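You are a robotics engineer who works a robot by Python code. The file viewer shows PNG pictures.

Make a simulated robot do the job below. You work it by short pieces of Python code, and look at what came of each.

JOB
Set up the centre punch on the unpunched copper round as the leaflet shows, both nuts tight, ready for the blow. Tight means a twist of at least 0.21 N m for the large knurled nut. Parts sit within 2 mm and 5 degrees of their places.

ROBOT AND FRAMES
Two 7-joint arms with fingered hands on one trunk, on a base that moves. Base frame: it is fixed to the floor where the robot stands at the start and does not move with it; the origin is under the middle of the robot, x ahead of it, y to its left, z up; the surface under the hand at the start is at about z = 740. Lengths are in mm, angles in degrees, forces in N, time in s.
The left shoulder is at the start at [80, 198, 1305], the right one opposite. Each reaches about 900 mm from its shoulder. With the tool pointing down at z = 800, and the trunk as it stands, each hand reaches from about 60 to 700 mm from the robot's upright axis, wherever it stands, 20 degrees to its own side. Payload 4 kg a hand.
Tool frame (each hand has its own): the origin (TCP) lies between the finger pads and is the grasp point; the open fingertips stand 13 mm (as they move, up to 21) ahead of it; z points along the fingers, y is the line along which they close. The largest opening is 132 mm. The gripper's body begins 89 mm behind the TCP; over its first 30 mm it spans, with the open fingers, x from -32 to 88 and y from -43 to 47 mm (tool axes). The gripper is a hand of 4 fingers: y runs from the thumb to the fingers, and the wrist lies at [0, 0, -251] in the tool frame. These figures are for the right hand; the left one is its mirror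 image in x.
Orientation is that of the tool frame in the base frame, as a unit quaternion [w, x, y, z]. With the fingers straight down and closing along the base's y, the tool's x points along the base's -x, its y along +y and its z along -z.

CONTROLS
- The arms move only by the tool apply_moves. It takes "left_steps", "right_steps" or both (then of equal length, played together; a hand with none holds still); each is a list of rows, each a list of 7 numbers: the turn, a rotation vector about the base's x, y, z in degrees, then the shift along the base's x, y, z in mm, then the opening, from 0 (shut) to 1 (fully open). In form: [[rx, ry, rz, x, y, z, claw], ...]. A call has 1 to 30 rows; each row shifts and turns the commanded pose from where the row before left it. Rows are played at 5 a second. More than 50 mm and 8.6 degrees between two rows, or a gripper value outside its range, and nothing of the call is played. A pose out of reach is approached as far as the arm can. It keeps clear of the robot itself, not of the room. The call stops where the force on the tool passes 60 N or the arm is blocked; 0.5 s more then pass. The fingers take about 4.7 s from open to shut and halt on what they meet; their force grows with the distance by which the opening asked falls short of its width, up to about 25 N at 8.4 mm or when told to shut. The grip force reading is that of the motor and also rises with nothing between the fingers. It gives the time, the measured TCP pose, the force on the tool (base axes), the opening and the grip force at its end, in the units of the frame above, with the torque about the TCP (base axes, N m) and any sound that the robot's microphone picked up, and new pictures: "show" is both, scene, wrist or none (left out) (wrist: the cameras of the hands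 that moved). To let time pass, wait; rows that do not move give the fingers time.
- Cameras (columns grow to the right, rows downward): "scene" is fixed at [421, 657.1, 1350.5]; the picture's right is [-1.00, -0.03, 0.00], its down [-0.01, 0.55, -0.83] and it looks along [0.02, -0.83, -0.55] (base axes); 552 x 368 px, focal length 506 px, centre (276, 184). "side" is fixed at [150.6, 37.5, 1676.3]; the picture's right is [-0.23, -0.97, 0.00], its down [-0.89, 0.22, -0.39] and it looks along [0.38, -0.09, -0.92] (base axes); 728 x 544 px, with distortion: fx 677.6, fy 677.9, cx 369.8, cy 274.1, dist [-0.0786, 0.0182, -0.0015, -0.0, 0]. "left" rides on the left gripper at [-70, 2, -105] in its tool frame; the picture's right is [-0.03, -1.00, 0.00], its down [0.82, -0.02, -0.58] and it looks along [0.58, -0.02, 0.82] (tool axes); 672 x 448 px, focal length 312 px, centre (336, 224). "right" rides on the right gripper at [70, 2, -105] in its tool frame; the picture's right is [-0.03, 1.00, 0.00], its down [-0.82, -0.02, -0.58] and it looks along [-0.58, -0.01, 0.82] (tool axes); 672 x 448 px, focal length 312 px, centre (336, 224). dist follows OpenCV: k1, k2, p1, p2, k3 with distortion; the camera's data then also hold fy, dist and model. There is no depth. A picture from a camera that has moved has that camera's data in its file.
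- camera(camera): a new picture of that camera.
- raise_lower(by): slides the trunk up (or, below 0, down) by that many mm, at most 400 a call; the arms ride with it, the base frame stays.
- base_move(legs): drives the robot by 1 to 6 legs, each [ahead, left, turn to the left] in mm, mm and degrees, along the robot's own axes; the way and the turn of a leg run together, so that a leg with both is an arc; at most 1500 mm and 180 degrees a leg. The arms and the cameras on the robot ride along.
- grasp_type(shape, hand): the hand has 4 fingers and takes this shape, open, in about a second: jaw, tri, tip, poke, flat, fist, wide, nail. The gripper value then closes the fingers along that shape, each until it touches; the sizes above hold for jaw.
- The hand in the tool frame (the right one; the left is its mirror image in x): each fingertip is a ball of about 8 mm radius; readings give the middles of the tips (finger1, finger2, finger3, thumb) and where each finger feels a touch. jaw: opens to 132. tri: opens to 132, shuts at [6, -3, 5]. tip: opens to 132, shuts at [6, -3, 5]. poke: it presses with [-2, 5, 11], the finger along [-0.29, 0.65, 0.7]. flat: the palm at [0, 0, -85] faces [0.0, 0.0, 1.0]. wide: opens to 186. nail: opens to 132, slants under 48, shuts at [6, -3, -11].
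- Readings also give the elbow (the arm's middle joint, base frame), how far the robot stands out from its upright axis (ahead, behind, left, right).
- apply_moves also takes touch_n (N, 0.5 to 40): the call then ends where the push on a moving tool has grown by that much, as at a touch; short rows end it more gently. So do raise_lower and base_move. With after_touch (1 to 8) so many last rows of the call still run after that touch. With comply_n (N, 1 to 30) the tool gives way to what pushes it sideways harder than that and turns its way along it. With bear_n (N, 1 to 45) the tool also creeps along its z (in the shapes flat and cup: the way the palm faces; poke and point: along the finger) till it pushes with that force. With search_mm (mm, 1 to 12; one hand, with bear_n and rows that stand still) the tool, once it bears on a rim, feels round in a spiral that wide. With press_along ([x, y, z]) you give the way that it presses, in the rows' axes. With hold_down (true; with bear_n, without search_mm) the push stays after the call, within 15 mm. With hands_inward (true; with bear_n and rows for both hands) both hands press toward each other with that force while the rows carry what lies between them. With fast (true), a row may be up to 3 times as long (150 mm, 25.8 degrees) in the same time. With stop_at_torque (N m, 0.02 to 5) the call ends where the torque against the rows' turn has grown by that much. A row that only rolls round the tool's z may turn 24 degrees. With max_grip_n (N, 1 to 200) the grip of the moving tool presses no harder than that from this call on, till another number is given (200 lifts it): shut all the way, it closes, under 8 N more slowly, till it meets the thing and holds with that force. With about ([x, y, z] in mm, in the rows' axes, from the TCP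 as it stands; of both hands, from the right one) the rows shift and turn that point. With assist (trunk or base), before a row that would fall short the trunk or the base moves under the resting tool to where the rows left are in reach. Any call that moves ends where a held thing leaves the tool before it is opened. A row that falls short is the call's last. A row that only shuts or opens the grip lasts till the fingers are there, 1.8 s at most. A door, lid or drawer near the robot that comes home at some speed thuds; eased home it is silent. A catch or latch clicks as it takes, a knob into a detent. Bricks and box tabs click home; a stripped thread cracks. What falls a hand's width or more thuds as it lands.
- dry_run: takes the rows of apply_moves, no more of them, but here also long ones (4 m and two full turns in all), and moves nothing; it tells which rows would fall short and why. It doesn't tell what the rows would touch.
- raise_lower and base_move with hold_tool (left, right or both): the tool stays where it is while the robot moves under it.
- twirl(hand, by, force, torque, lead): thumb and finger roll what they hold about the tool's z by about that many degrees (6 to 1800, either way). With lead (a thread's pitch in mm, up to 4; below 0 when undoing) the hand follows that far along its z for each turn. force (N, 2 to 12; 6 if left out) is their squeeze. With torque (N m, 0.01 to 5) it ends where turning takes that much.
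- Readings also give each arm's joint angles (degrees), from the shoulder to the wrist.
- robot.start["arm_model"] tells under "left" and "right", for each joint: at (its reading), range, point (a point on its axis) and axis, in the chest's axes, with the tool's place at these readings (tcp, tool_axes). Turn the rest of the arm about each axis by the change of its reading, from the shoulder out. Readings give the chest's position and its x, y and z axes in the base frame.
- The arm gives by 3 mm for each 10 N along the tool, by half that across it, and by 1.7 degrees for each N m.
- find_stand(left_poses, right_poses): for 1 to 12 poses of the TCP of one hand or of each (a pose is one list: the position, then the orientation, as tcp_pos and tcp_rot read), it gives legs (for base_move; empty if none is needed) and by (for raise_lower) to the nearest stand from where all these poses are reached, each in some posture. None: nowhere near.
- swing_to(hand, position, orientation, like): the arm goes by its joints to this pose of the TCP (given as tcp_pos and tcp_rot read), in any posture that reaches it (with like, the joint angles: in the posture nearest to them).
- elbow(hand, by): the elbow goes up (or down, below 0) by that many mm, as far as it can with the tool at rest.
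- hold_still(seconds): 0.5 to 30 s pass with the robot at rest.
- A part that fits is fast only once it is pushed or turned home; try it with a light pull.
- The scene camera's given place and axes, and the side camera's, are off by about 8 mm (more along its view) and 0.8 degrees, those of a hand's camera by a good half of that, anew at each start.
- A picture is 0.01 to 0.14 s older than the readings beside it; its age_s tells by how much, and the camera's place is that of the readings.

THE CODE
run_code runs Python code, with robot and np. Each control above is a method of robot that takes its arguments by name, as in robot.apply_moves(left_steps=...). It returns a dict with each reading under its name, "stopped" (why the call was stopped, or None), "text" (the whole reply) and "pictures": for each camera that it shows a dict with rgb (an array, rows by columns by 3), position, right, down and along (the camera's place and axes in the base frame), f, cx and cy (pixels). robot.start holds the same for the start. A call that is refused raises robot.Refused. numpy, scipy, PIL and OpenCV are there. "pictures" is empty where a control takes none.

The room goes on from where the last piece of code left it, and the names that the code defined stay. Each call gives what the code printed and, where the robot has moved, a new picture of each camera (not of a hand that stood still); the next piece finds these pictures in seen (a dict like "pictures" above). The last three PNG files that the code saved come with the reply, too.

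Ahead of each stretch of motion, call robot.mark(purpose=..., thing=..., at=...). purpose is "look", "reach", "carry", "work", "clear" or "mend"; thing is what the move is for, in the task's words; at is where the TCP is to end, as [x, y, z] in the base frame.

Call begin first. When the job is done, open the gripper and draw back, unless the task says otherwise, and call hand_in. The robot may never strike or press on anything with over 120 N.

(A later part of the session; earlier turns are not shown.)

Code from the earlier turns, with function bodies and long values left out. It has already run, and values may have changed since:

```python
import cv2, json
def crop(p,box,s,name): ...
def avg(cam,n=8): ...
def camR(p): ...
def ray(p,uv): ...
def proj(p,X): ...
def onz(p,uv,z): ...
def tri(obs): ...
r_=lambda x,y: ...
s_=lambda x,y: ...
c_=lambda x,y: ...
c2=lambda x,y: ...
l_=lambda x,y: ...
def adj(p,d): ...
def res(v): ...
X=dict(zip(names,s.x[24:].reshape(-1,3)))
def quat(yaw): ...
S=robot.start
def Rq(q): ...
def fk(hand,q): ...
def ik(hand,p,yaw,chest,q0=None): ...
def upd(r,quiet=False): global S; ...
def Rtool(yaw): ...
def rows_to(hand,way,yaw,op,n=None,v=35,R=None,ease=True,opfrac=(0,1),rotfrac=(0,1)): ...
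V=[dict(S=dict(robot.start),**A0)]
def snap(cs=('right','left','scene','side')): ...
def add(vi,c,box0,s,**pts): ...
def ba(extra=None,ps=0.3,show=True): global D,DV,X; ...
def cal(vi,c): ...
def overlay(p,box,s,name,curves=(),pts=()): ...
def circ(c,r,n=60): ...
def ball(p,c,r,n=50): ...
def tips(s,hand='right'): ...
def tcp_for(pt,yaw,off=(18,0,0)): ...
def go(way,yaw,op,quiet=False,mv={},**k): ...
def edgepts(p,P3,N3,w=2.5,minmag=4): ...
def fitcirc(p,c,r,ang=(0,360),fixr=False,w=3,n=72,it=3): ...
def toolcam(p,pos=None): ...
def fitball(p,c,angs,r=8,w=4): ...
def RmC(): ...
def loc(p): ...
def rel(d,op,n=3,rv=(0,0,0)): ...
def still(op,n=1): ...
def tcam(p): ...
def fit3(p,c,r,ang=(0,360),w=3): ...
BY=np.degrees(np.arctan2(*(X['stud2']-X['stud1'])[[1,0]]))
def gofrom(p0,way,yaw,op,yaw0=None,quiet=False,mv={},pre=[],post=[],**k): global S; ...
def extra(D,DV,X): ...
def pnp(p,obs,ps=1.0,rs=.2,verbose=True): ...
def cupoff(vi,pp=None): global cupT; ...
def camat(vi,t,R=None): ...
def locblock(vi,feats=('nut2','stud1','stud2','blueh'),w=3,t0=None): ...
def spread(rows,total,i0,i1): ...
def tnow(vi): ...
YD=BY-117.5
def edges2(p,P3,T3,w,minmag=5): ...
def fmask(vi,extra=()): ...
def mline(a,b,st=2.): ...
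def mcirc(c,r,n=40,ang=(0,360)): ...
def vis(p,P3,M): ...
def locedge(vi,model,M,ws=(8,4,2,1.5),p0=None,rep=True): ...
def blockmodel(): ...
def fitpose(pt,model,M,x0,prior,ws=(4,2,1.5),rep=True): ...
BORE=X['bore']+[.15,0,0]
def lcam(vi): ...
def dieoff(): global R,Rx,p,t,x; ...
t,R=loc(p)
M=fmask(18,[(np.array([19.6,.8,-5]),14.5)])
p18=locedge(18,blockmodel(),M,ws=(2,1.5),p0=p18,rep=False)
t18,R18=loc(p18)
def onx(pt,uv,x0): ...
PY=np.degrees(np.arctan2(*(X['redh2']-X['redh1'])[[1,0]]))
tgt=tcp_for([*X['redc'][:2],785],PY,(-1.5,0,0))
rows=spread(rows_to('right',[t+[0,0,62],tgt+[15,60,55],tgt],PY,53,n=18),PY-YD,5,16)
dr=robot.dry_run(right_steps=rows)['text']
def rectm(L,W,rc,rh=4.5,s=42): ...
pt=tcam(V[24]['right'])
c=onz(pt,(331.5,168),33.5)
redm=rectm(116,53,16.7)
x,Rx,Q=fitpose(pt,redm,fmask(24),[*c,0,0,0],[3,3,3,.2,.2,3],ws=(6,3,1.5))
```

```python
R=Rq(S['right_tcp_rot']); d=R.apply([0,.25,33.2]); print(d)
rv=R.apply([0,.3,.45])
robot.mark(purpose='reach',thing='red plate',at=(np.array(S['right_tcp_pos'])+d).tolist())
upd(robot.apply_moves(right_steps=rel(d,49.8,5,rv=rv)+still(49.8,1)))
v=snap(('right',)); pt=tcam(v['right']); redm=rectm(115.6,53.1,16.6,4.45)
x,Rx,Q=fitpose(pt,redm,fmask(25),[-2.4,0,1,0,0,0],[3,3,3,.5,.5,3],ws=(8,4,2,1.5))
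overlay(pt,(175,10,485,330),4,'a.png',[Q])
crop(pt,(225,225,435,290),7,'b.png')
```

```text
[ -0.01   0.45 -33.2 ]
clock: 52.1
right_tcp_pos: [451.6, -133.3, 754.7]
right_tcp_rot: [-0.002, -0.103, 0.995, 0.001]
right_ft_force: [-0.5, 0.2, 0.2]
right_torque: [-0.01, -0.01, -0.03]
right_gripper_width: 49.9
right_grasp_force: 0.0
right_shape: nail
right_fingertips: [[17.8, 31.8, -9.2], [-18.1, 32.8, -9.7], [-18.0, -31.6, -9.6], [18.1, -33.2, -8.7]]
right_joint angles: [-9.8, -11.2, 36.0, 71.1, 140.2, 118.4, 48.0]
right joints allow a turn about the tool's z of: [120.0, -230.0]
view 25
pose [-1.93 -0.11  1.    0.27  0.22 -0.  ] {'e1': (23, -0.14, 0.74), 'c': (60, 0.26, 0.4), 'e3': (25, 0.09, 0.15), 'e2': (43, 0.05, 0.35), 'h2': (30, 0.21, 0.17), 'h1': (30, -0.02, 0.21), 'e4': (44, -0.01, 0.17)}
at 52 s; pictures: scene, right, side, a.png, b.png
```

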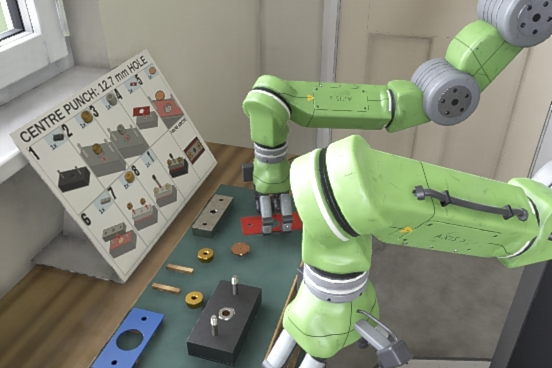

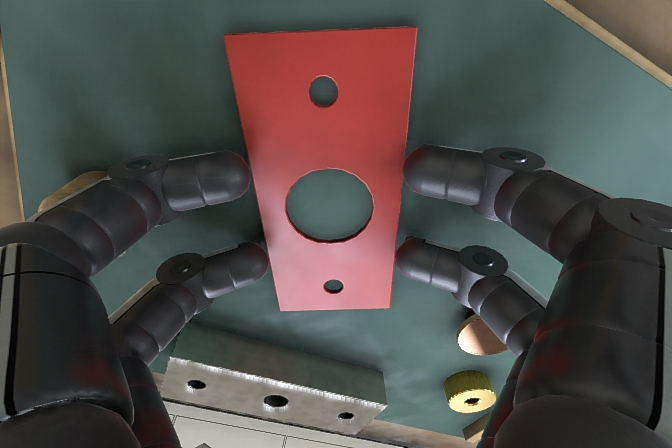

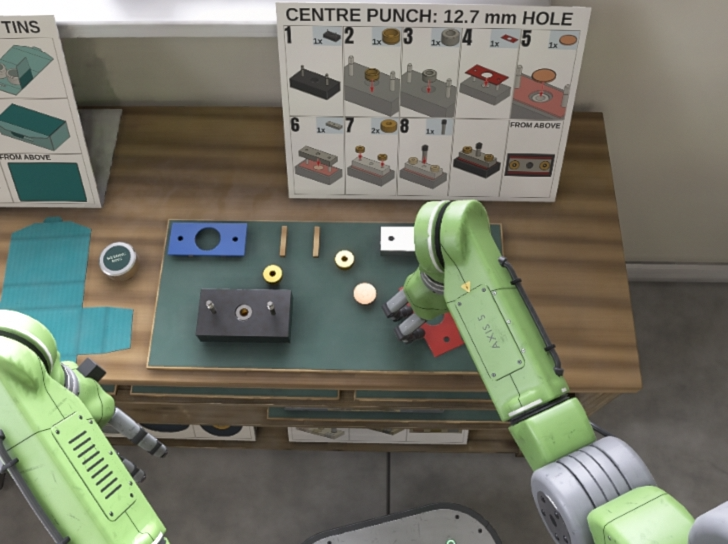

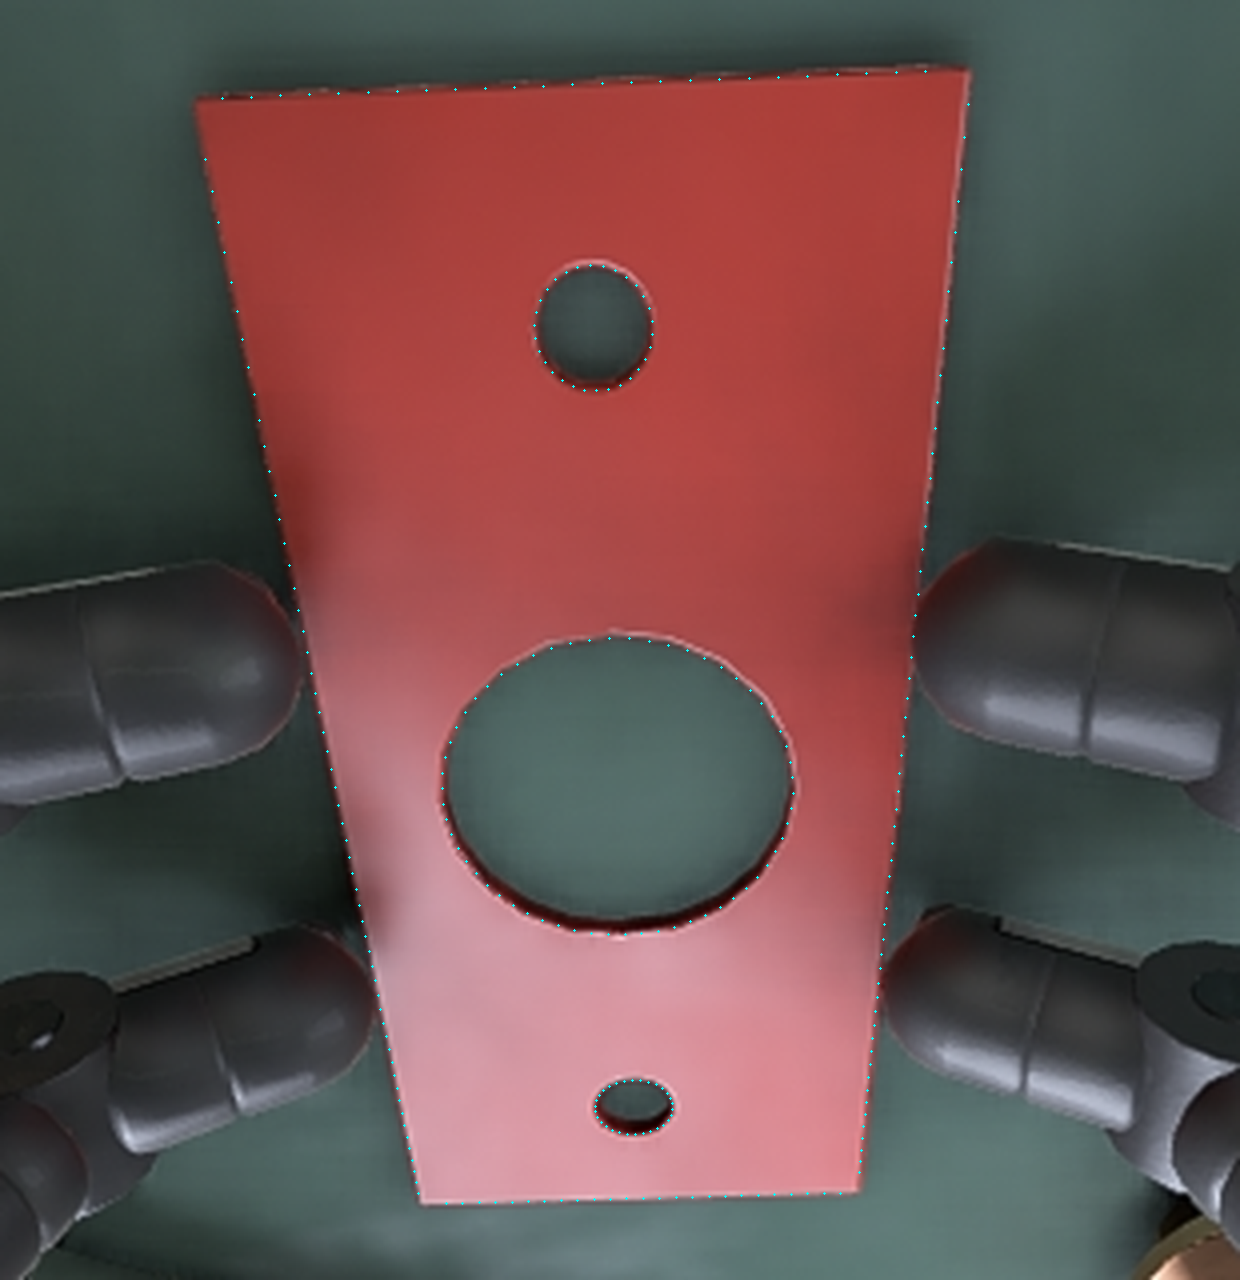

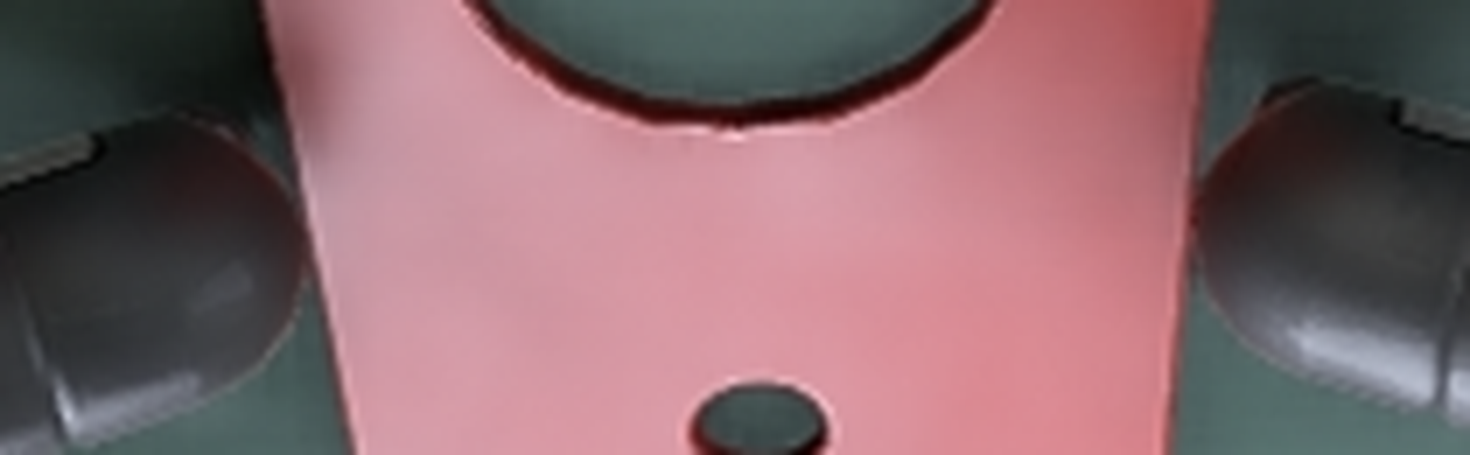

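```python
upd(robot.apply_moves(right_steps=still(49.8,5),bear_n=5))
v=snap(('right',)); pt=tcam(v['right'])
x,Rx,Q=fitpose(pt,redm,fmask(26),[-2,0,-3,0,0,0],[3,3,3,.5,.5,3],ws=(8,4,2,1.5))
overlay(pt,(175,110,485,330),4,'a.png',[Q])
```

```text
clock: 53.5
right_tcp_pos: [451.8, -133.1, 749.6]
right_tcp_rot: [-0.001, -0.102, 0.995, 0.001]
right_ft_force: [-1.5, -1.9, 5.2]
right_mean force: [-0.8, -0.51, 2.77]
right_torque: [-0.07, -0.01, 0.0]
right_gripper_width: 49.3
right_grasp_force: 0.1
right_shape: nail
right_fingertips: [[18.1, 31.0, -9.8], [-18.1, 32.8, -9.7], [-18.0, -32.9, -9.7], [17.3, -32.6, -10.0]]
right_touch: [[18.2, 29.4, -1.0], [-18.6, 28.8, -1.3], [-18.6, -29.1, -1.0], [18.9, -27.5, -2.3]]
right_joint angles: [-9.8, -10.9, 35.2, 70.9, 140.9, 117.1, 48.8]
right joints allow a turn about the tool's z of: [120.0, -230.0]
view 26
pose [-2.35 -0.13 -3.7   0.24  0.36 -0.08] {'e1': (23, -0.04, 0.83), 'c': (60, 0.26, 0.4), 'e3': (25, 0.05, 0.15), 'e2': (39, 0.03, 0.33), 'h2': (30, 0.26, 0.14), 'h1': (30, -0.12, 0.41), 'e4': (41, -0.02, 0.21)}
at 54 s; pictures: scene, right, side, a.png
```

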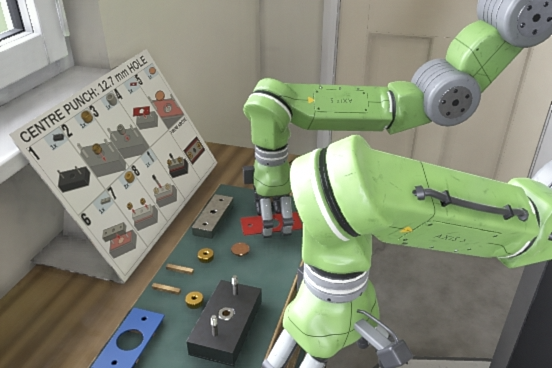

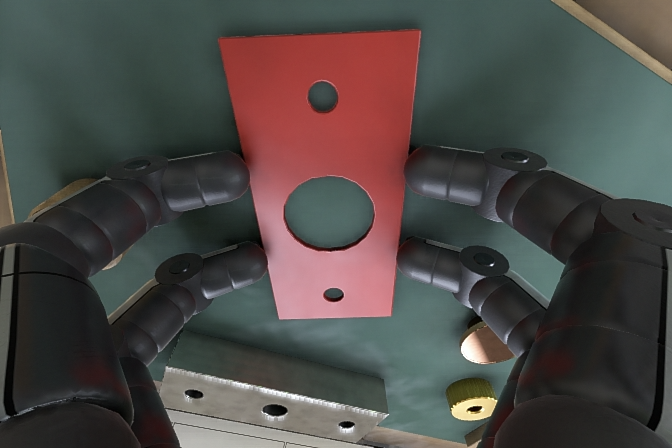

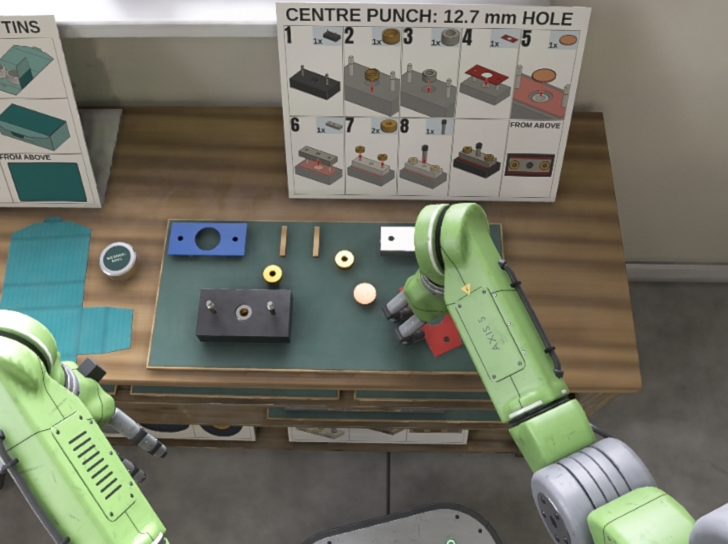

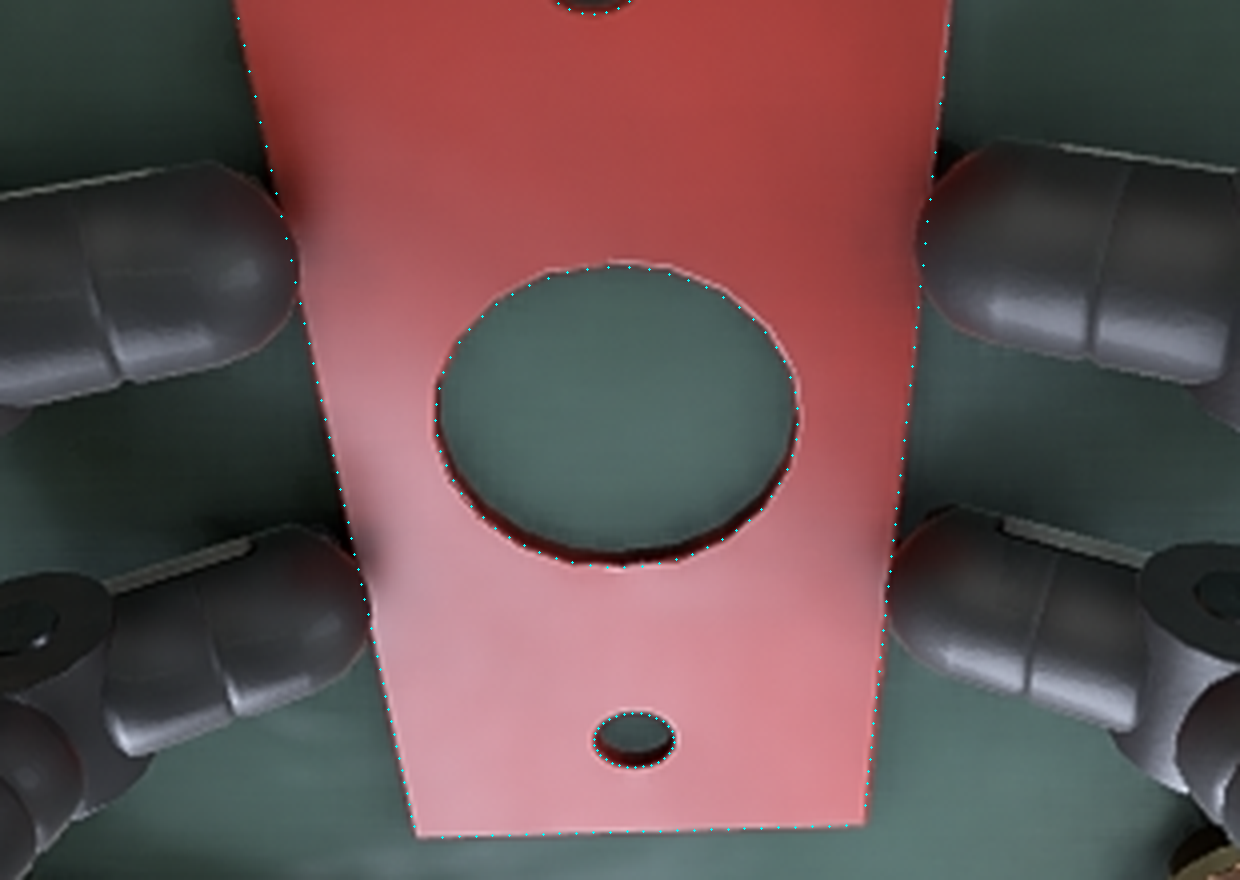

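```python
upd(robot.apply_moves(right_steps=still(0,2),bear_n=4,max_grip_n=7))
v=snap(('right','left')); pt=tcam(v['right'])
x,Rx,Q=fitpose(pt,redm,fmask(27),[-2,0,-4,0,0,0],[3,3,3,3,3,3],ws=(8,4,2,1.5))
overlay(pt,(175,110,485,330),4,'a.png',[Q])
```

```text
clock: 54.5
right_tcp_pos: [452.2, -132.8, 749.7]
right_tcp_rot: [-0.001, -0.102, 0.995, 0.002]
right_ft_force: [-1.2, 0.5, 4.3]
right_mean force: [-1.5, 0.41, 4.07]
right_torque: [-0.01, 0.0, 0.0]
right_gripper_width: 47.2
right_grasp_force: 5.4
right_shape: nail
right_fingertips: [[18.1, 30.5, -10.7], [-18.2, 30.8, -10.3], [-18.0, -30.8, -10.6], [17.4, -31.1, -10.0]]
right_touch: [[17.9, 26.6, -2.7], [-19.6, 27.4, -2.2], [-17.4, -27.1, -3.0], [19.1, -26.9, -3.3]]
right_joint angles: [-9.7, -10.8, 35.2, 70.9, 141.0, 117.1, 48.7]
right joints allow a turn about the tool's z of: [120.0, -230.0]
view 27
pose [-1.95  0.09 -3.71  0.38  0.39  0.04] {'e1': (24, 0.01, 0.81), 'c': (60, 0.31, 0.41), 'e3': (25, 0.09, 0.15), 'e2': (35, 0.03, 0.31), 'h2': (30, 0.25, 0.19), 'h1': (29, -0.03, 0.24), 'e4': (38, -0.04, 0.17)}
at 55 s; pictures: scene, side, a.png
```

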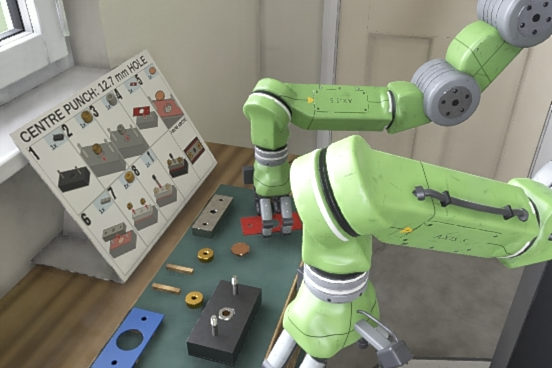

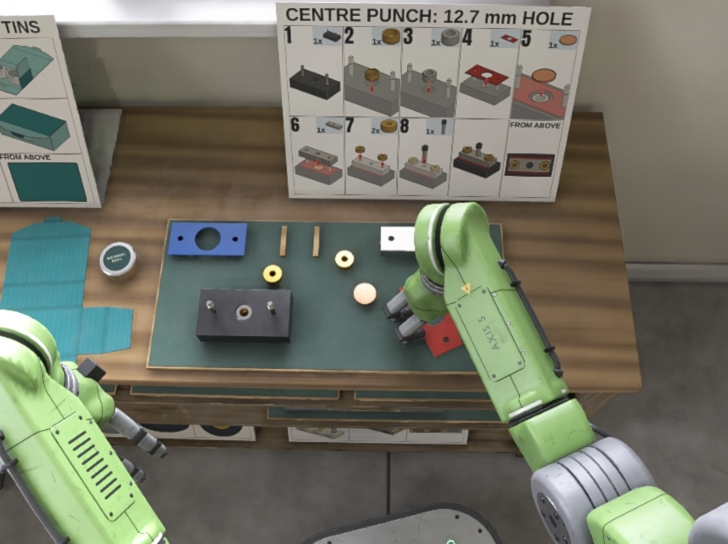

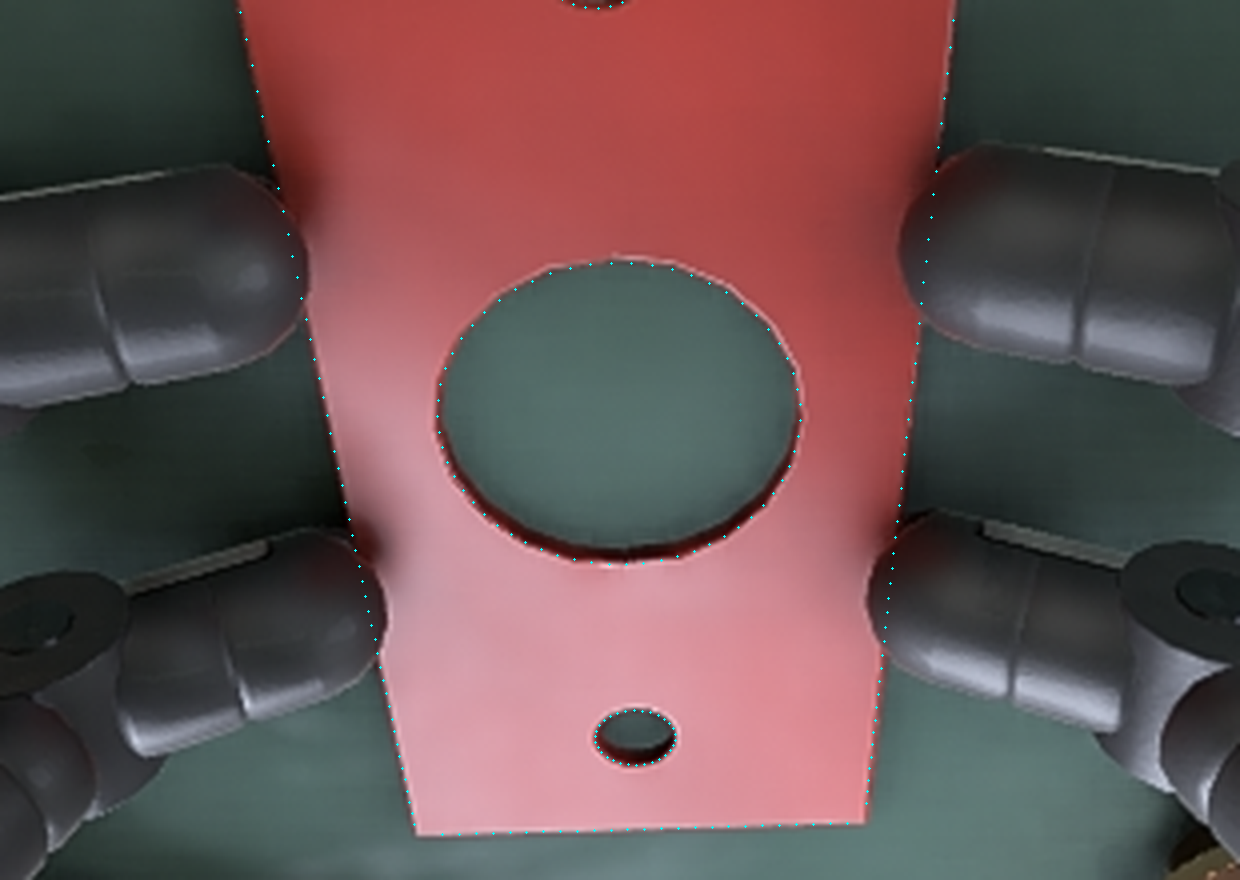

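```python
tgt=tcp_for([*BORE[:2],821],BY,(-2,0,0))
robot.mark(purpose='carry',thing='red plate',at=tgt.tolist())
upd(robot.apply_moves(right_steps=[[0,0,0,0,0,z,0] for z in(3,6,5)]))
v=snap(('right','left')); pt=tcam(v['right'])
x,Rx,Q=fitpose(pt,redm,fmask(28),x,[3,3,3,3,3,3],ws=(8,4,2,1.5))
overlay(pt,(175,10,485,330),3,'a.png',[Q])
```

```text
clock: 55.6
right_tcp_pos: [452.3, -132.6, 760.4]
right_tcp_rot: [-0.002, -0.103, 0.995, 0.001]
right_ft_force: [0.5, 0.8, -1.5]
right_torque: [-0.01, 0.04, 0.02]
right_gripper_width: 47.1
right_grasp_force: 7.2
right_shape: nail
right_fingertips: [[18.1, 30.5, -10.7], [-18.2, 30.8, -10.3], [-18.1, -31.3, -9.7], [17.4, -31.1, -10.0]]
right_touch: [[18.4, 26.6, -1.5], [-19.0, 26.6, -2.8], [-17.9, -27.8, -2.9], [18.2, -26.4, -1.9]]
right_joint angles: [-9.8, -11.7, 37.0, 71.8, 139.3, 120.0, 47.0]
right joints allow a turn about the tool's z of: [130.0, -230.0]
view 28
pose [-1.69  0.03 -3.42 -0.02  0.12  0.02] {'e1': (22, 0.09, 0.43), 'c': (60, 0.12, 0.32), 'e3': (25, 0.05, 0.15), 'e2': (35, -0.03, 0.31), 'h2': (30, 0.21, 0.12), 'h1': (25, -0.99, 0.64), 'e4': (37, -0.09, 0.21)}
at 56 s; pictures: scene, right, side, a.png
```

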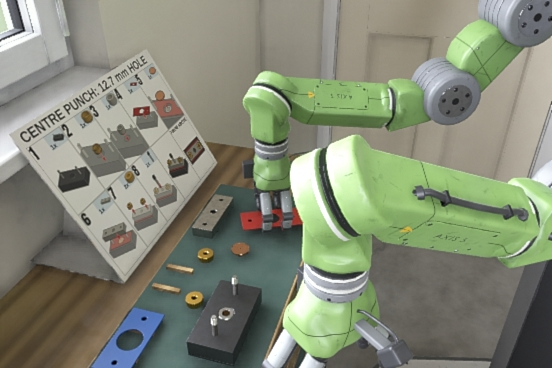

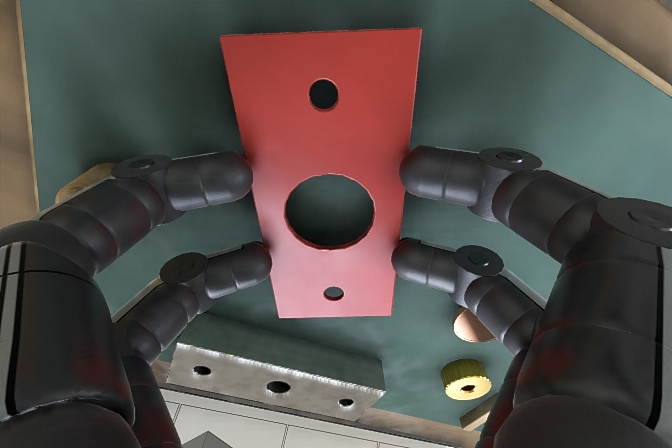

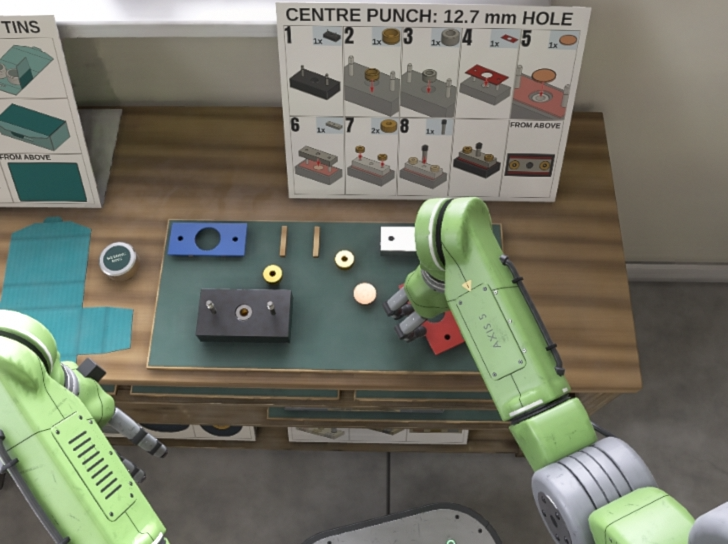

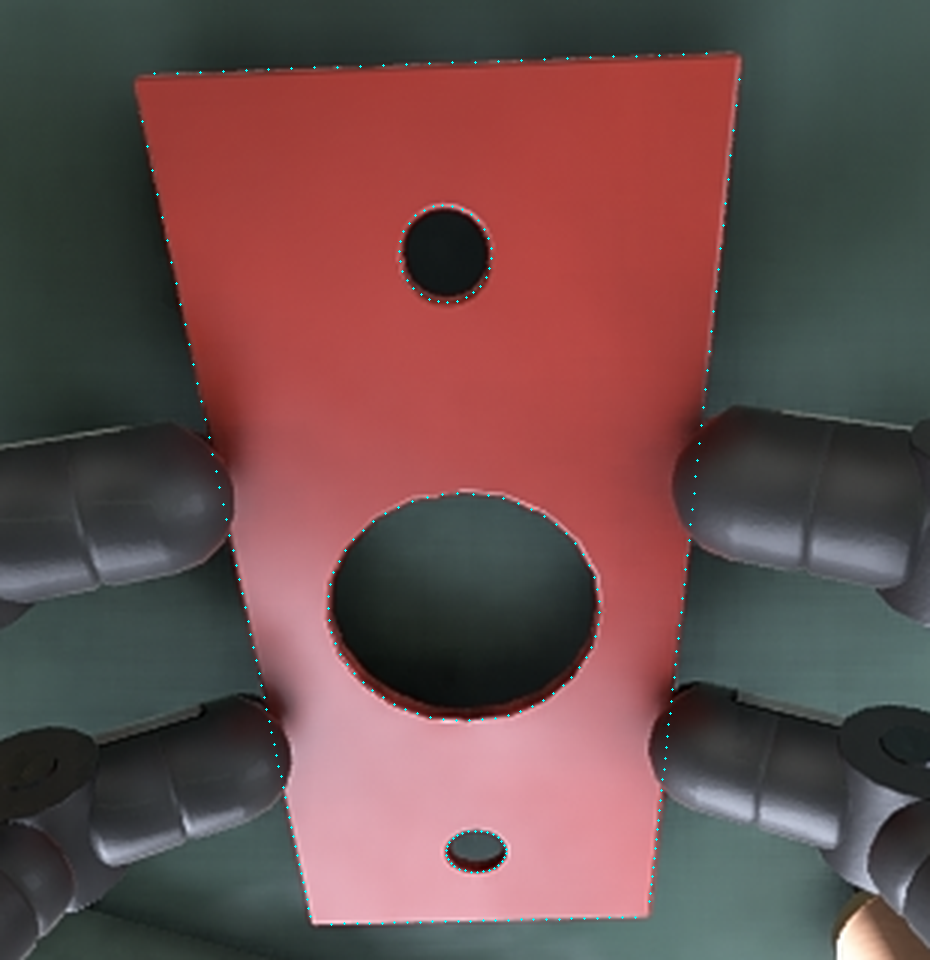

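```python
t=tnow(28); print(t); t[2]=max(t[2],761)
tgt=tcp_for([*((X['stud1']+X['stud2'])/2)[:2],820],BY,(-1.7,0,0))
S['right_tcp_pos']=list(t)
rows=spread(rows_to('right',[t+[0,8,40],t+[20,110,74],tgt+[-3,-12,16],tgt],BY,0,n=20),BY-11.75,5,17)
print(np.cumsum(np.array(rows),0)[:,2:6]+[11.75,*t])
dr=robot.dry_run(right_steps=rows)['text']; print(dr)
if dr.startswith('every'):
    upd(robot.apply_moves(right_steps=rows+still(0,1)))
    v=snap(); vi=len(V)-1; p=cal(vi,'right'); pt=tcam(v['right'])
    x,Rx,Q=fitpose(pt,redm,fmask(vi),x,[3,3,3,3,3,3],ws=(8,4,2,1.5))
    overlay(p,(0,0,672,448),2,'a.png',[circ(X['stud1'],3),circ(X['stud2'],3)],[X[k] for k in ['baseA','baseB','baseC','baseD','nut2','blueh','blueh2']])
    crop(v['left'],(250,290,430,448),7,'c.png')
```

```text
[ 451.69 -132.41  760.41]
[[  11.75  451.69 -131.97  763.2 ]
 [  11.75  451.69 -130.71  769.5 ]
 [  11.75  451.69 -128.72  779.44]
 [  11.75  452.02 -124.61  792.1 ]
 [  11.75  453.83 -113.66  803.62]
 [  13.87  457.11  -96.76  810.22]
 [  18.11  460.83  -77.77  816.54]
 [  24.48  464.89  -57.39  822.94]
 [  30.84  469.45  -35.82  828.22]
 [  37.2   474.39  -13.57  832.16]
 [  43.56  479.64    8.84  834.56]
 [  49.93  485.06   30.84  835.38]
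 [  56.29  490.35   51.93  835.53]
 [  62.65  495.31   71.67  835.67]
 [  69.02  499.81   89.61  835.8 ]
 [  73.26  503.75  105.3   835.91]
 [  75.38  506.92  117.91  833.66]
 [  75.38  508.71  125.07  826.86]
 [  75.38  509.66  128.88  821.78]
 [  75.38  510.    130.22  820.  ]]
every row is in reach
right fingertips at the last pose, as now bent (base frame): [[476.0, 121.0, 830.0], [485.0, 156.0, 830.0], [545.0, 140.0, 830.0], [537.0, 105.0, 830.0]]
clock: 59.9
right_tcp_pos: [509.9, 130.7, 818.8]
right_tcp_rot: [-0.002, -0.611, 0.792, 0.001]
right_ft_force: [-0.4, 0.2, 0.4]
right_torque: [0.02, 0.0, 0.03]
right_gripper_width: 47.1
right_grasp_force: 6.5
right_shape: nail
right_fingertips: [[18.1, 30.5, -10.7], [-18.2, 30.8, -10.3], [-18.1, -31.3, -9.7], [17.4, -31.1, -10.0]]
right_touch: [[18.3, 27.7, -1.6], [-18.5, 27.3, -1.8], [-18.3, -26.4, -2.3], [19.5, -27.8, -1.6]]
right_joint angles: [-37.3, 27.3, 26.0, 39.8, 142.3, 114.1, 14.4]
right joints allow a turn about the tool's z of: [160.0, -190.0]
view 29
pose [-1.74  0.06 -3.25 -0.17  0.21 -0.09] {'e1': (24, 0.05, 0.39), 'c': (58, -0.29, 0.49), 'e3': (25, 0.1, 0.25), 'e2': (35, 0.1, 0.32), 'h2': (30, 0.01, 0.4), 'h1': (23, -0.65, 0.55), 'e4': (38, -0.08, 0.6)}
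at 60 s; pictures: scene, right, side, a.png, c.png
```

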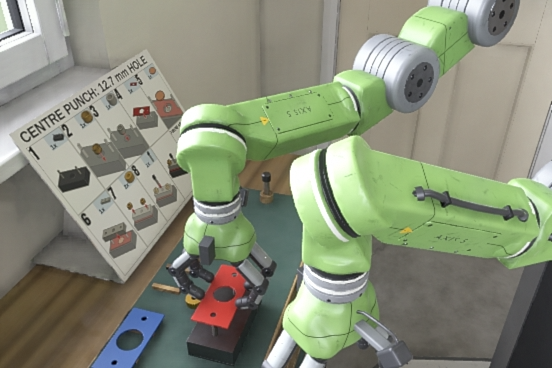

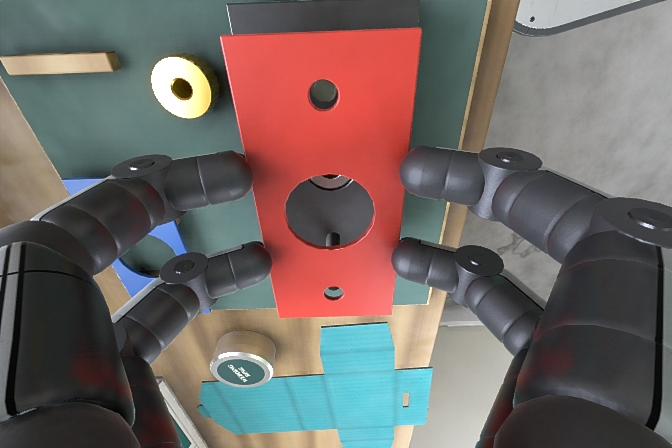

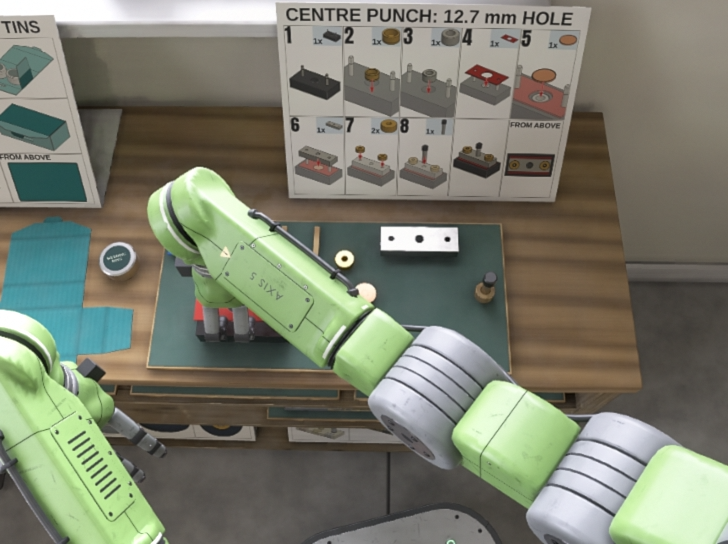

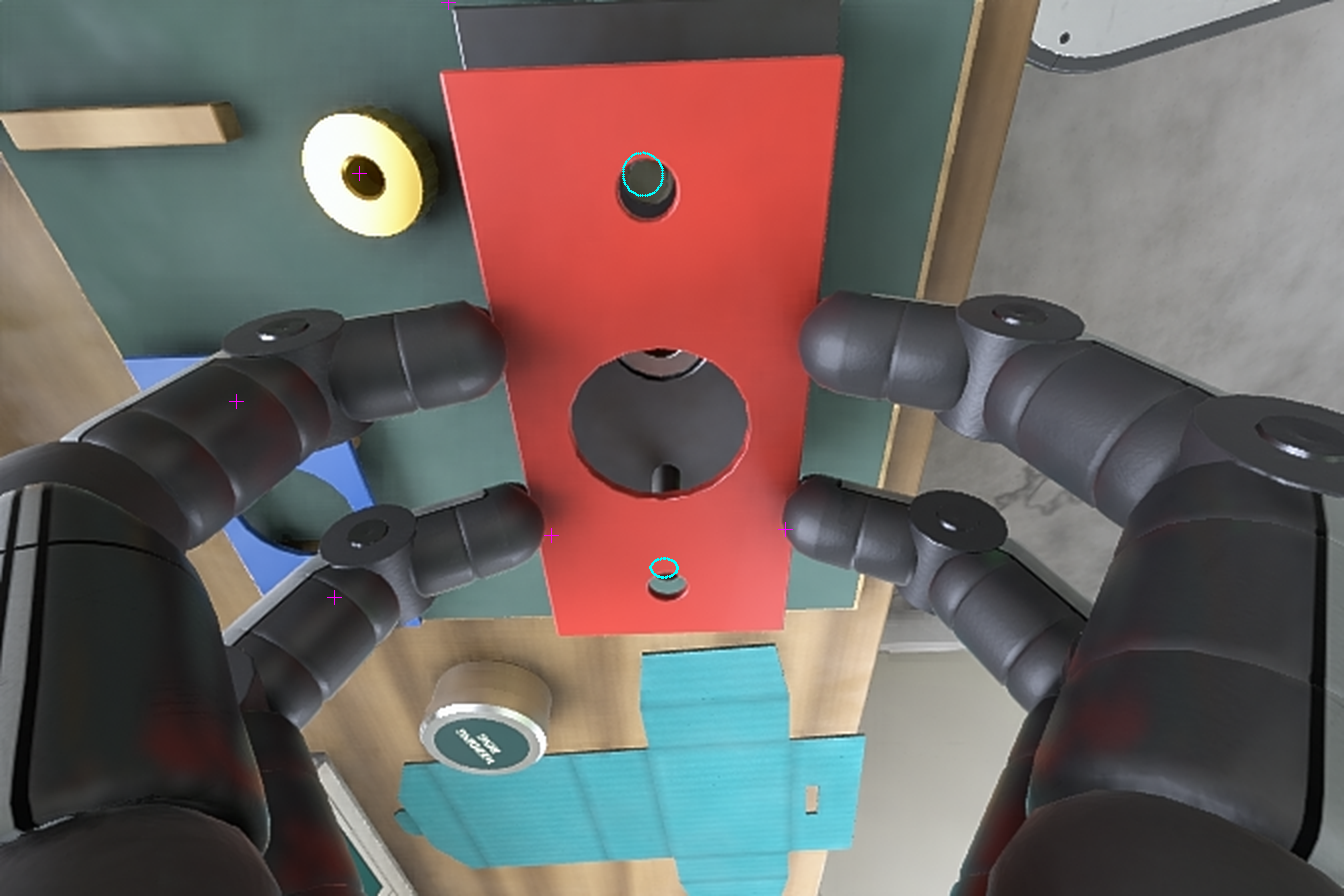

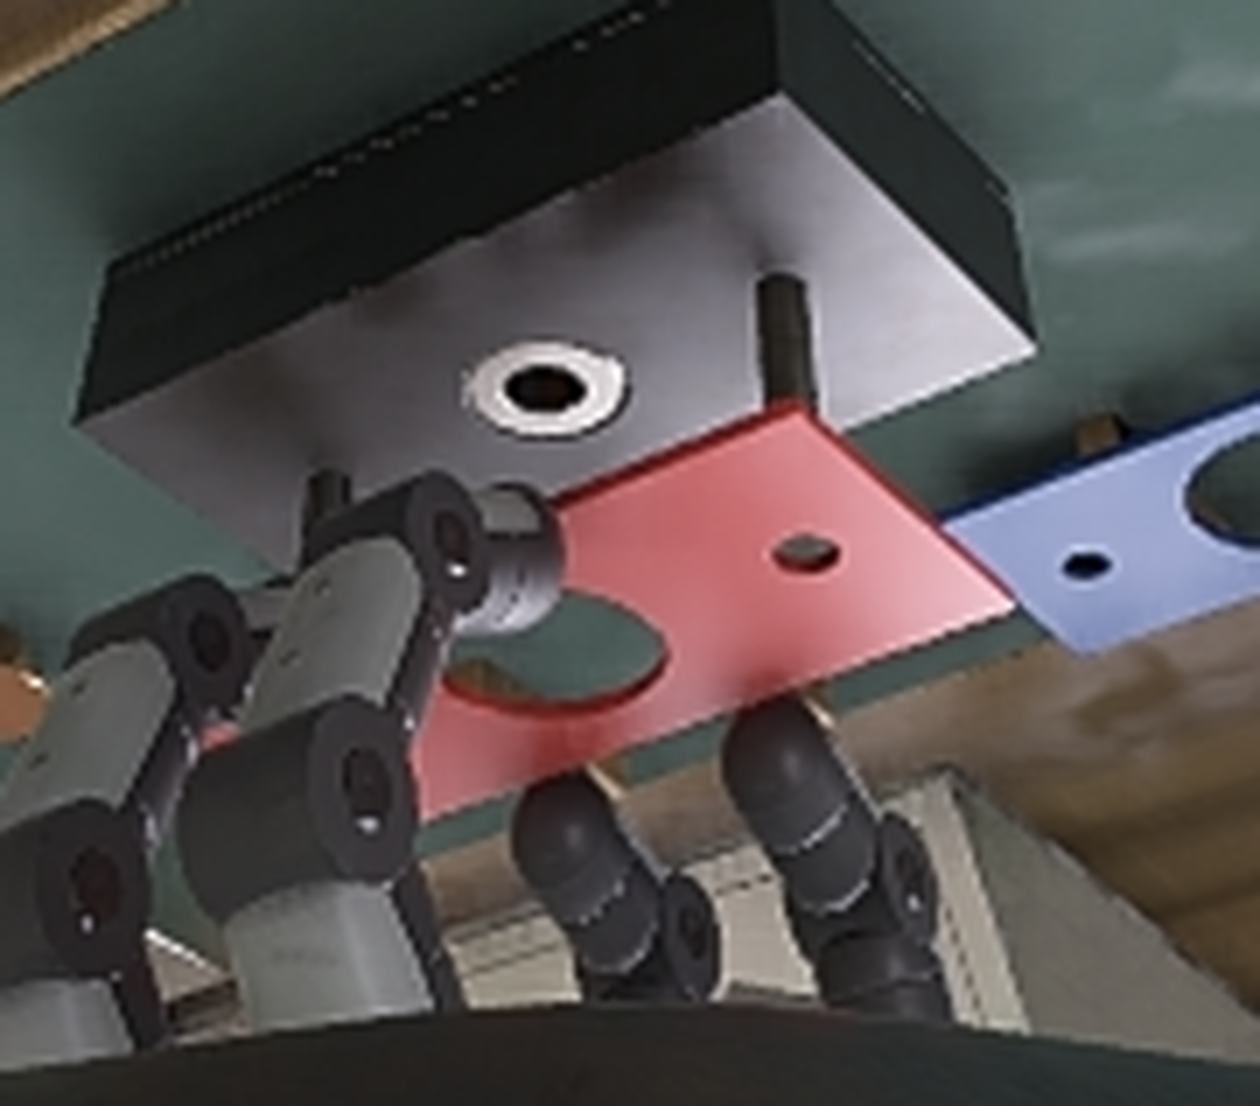

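```python
def platemask(vi,x,Rx,L,W,rc,th=2,rh=4):
    M=fmask(vi); pt=tcam(V[vi]['right']); M2=np.zeros_like(M)
    C=np.array([[sx*(L/2+1),sy*(W/2+1),z] for sx in(1,-1) for sy in(1,-1) for z in(0,th)])
    cv2.fillConvexPoly(M2,cv2.convexHull(proj(pt,Rx.apply(C)+x[:3]).astype(np.int32)),1)
    if th<5:
        for c,r in(([0,0,0],rc-2),([42,0,0],rh),([-42,0,0],rh-.7)): cv2.fillConvexPoly(M2,cv2.convexHull(proj(pt,Rx.apply(circ(c,r))+x[:3]).astype(np.int32)),0)
    return M|M2
def fullmodel():
    m=blockmodel(); del m['bore']; m['nut2']=mcirc(X['nut2'],13.48,60); return m
m=fullmodel(); m['die']=mcirc([510.5,131.9,X['bore'][2]],11.2,80); m['s2b']=mcirc([*X['stud2'][:2],X['bore'][2]],3.95,20,(195,315))
p=locedge(29,m,platemask(29,x,Rx,116,53,16.6),ws=(5,3,2,1.5)); t,R=loc(p); print(t,np.degrees((R*Rtool(BY).inv()).as_rotvec()))
def holeoff(th=1.6):
    o=[]
    for k,s in(('stud1',42),('stud2',-42)):
        o.append(X[k]-t-R.apply(x[:3]+Rx.apply([s,0,th]))); print(k,o[-1],Rtool(BY).inv().apply(o[-1]))
    return np.array(o)
o=holeoff()
q=dict(p); q['rgb']=(255*(p['rgb']/255.)**.6).astype(np.uint8)
overlay(q,(295,68,355,122),14,'a.png',[circ(X['stud1'],3),circ(X['stud1']-[0,0,2],4)])
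overlay(q,(290,165,375,310),8,'b.png',[circ(X['stud2'],3),m['die'][0],m['s2b'][0]])
overlay(lcam(29),(320,335,400,415),11,'c.png',[t+R.apply(Q),circ(X['stud2'],3)])
```

```text
edge fit [-1.06  0.01 -0.39  0.38  0.2  -0.07] {'s2b': (19, 0.61, 0.18), 's1': (13, -0.28, 0.59), 'BC': (3, -0.4, 0.42), 'AB': (7, 1.47, 0.63), 'DA': (3, 0.23, 0.66), 's2': (8, 0.32, 0.1), 'nut2': (60, -0.05, 0.14), 'die': (17, 0.19, 0.22)}
[510.09 130.69 818.32] [-0.35  0.38  0.23]
stud1 [-0.22 -0.28 -3.24] [0.33 0.14 3.24]
stud2 [ 0.13 -0.8  -2.38] [ 0.74 -0.33  2.38]
at 60 s; pictures: a.png, b.png, c.png
```

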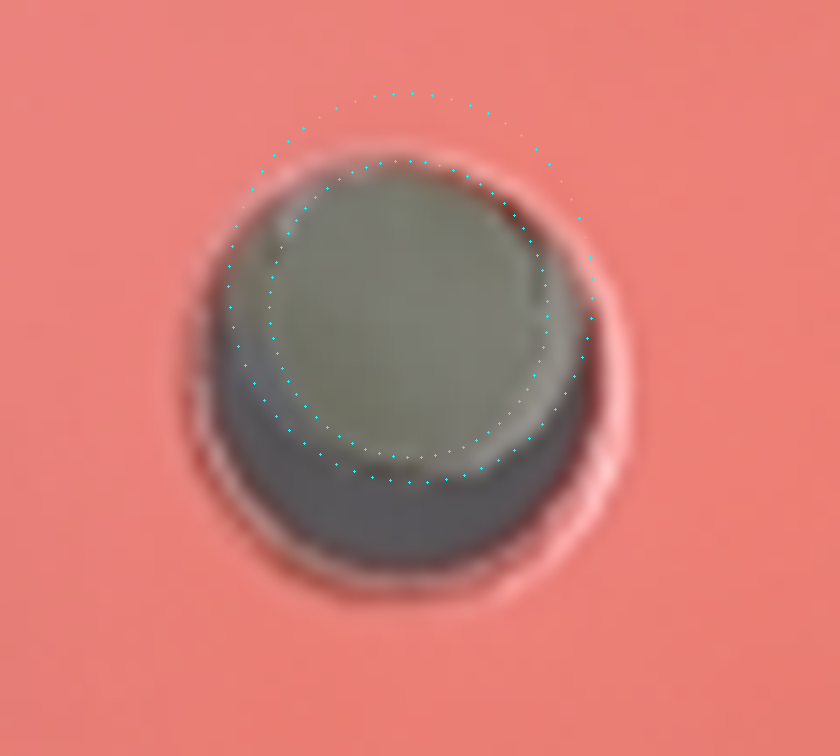

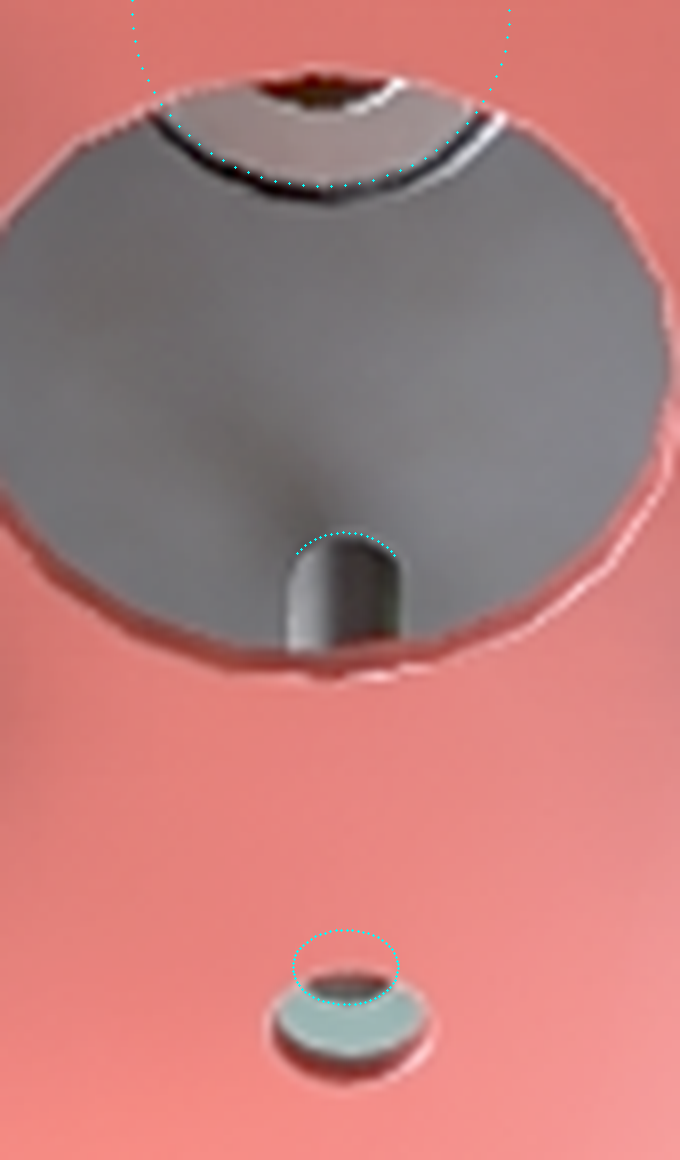

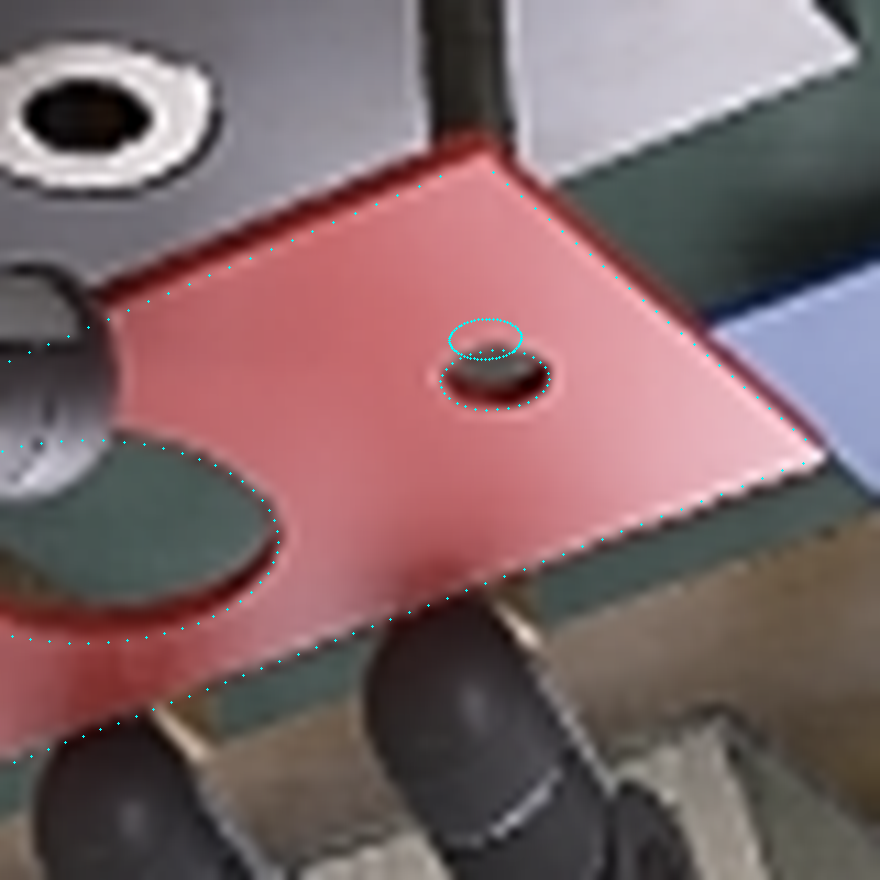

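```python
robot.mark(purpose='carry',thing='red plate',at=[510,130.1,778.8])
r=upd(robot.apply_moves(right_steps=[[0,0,-.15,-.05,-.65,-1.5,0]]+[[0,0,0,0,0,-1.8,0]]*3+still(0,2)))
v=snap(('right','left')); vi=len(V)-1; pt=tcam(v['right'])
x,Rx,Q=fitpose(pt,redm,fmask(vi),x,[3,3,3,3,3,3],ws=(4,2,1.5))
p=locedge(vi,m,platemask(vi,x,Rx,116,53,16.6),ws=(5,3,2,1.5)); t,R=loc(p); print(t,np.degrees((R*Rtool(BY).inv()).as_rotvec())); o=holeoff()
crop(p,(265,60,395,320),4,'a.png'); crop(lcam(vi),(320,335,400,415),9,'c.png')
```

```text
clock: 61.2
right_tcp_pos: [511.1, 131.4, 812.8]
right_tcp_rot: [-0.001, -0.611, 0.792, 0.001]
right_ft_force: [-0.5, 0.5, -0.4]
right_mean force: [-0.23, 0.07, -0.27]
right_torque: [0.0, 0.05, -0.01]
right_gripper_width: 47.1
right_grasp_force: 6.7
right_shape: nail
right_fingertips: [[18.1, 30.5, -10.7], [-18.2, 30.8, -10.3], [-18.1, -31.3, -9.7], [17.4, -31.1, -10.0]]
right_touch: [[18.5, 27.1, -2.3], [-18.5, 26.1, -2.2], [-17.9, -26.9, -2.6], [18.9, -27.3, -2.5]]
right_joint angles: [-37.3, 27.5, 25.0, 39.7, 143.1, 112.6, 15.1]
right joints allow a turn about the tool's z of: [160.0, -190.0]
view 30
pose [-1.74  0.12 -3.3   0.06  0.23 -0.07] {'e1': (24, 0.11, 0.4), 'c': (57, -0.25, 0.5), 'e3': (25, 0.02, 0.19), 'e2': (35, -0.0, 0.3), 'h2': (26, -0.14, 0.58), 'h1': (28, 0.09, 0.58), 'e4': (38, -0.04, 0.64)}
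edge fit [ 0.3  -1.07  0.05 -0.01  0.05 -0.04] {'s2b': (19, 0.78, 0.24), 's1': (20, -0.08, 0.57), 'BC': (2, -0.02, 0.39), 'AB': (5, 1.17, 0.63), 'DA': (2, -0.54, 0.23), 's2': (14, -0.17, 0.15), 'nut2': (60, -0.04, 0.15), 'die': (21, 0.15, 0.39)}
[510.08 130.49 811.94] [-0.07  0.02  0.09]
stud1 [-0.04 -0.11  3.33] [ 0.12  0.01 -3.33]
stud2 [ 0.08 -0.58  3.69] [ 0.54 -0.23 -3.69]
at 61 s; pictures: scene, right, side, a.png, c.png
```

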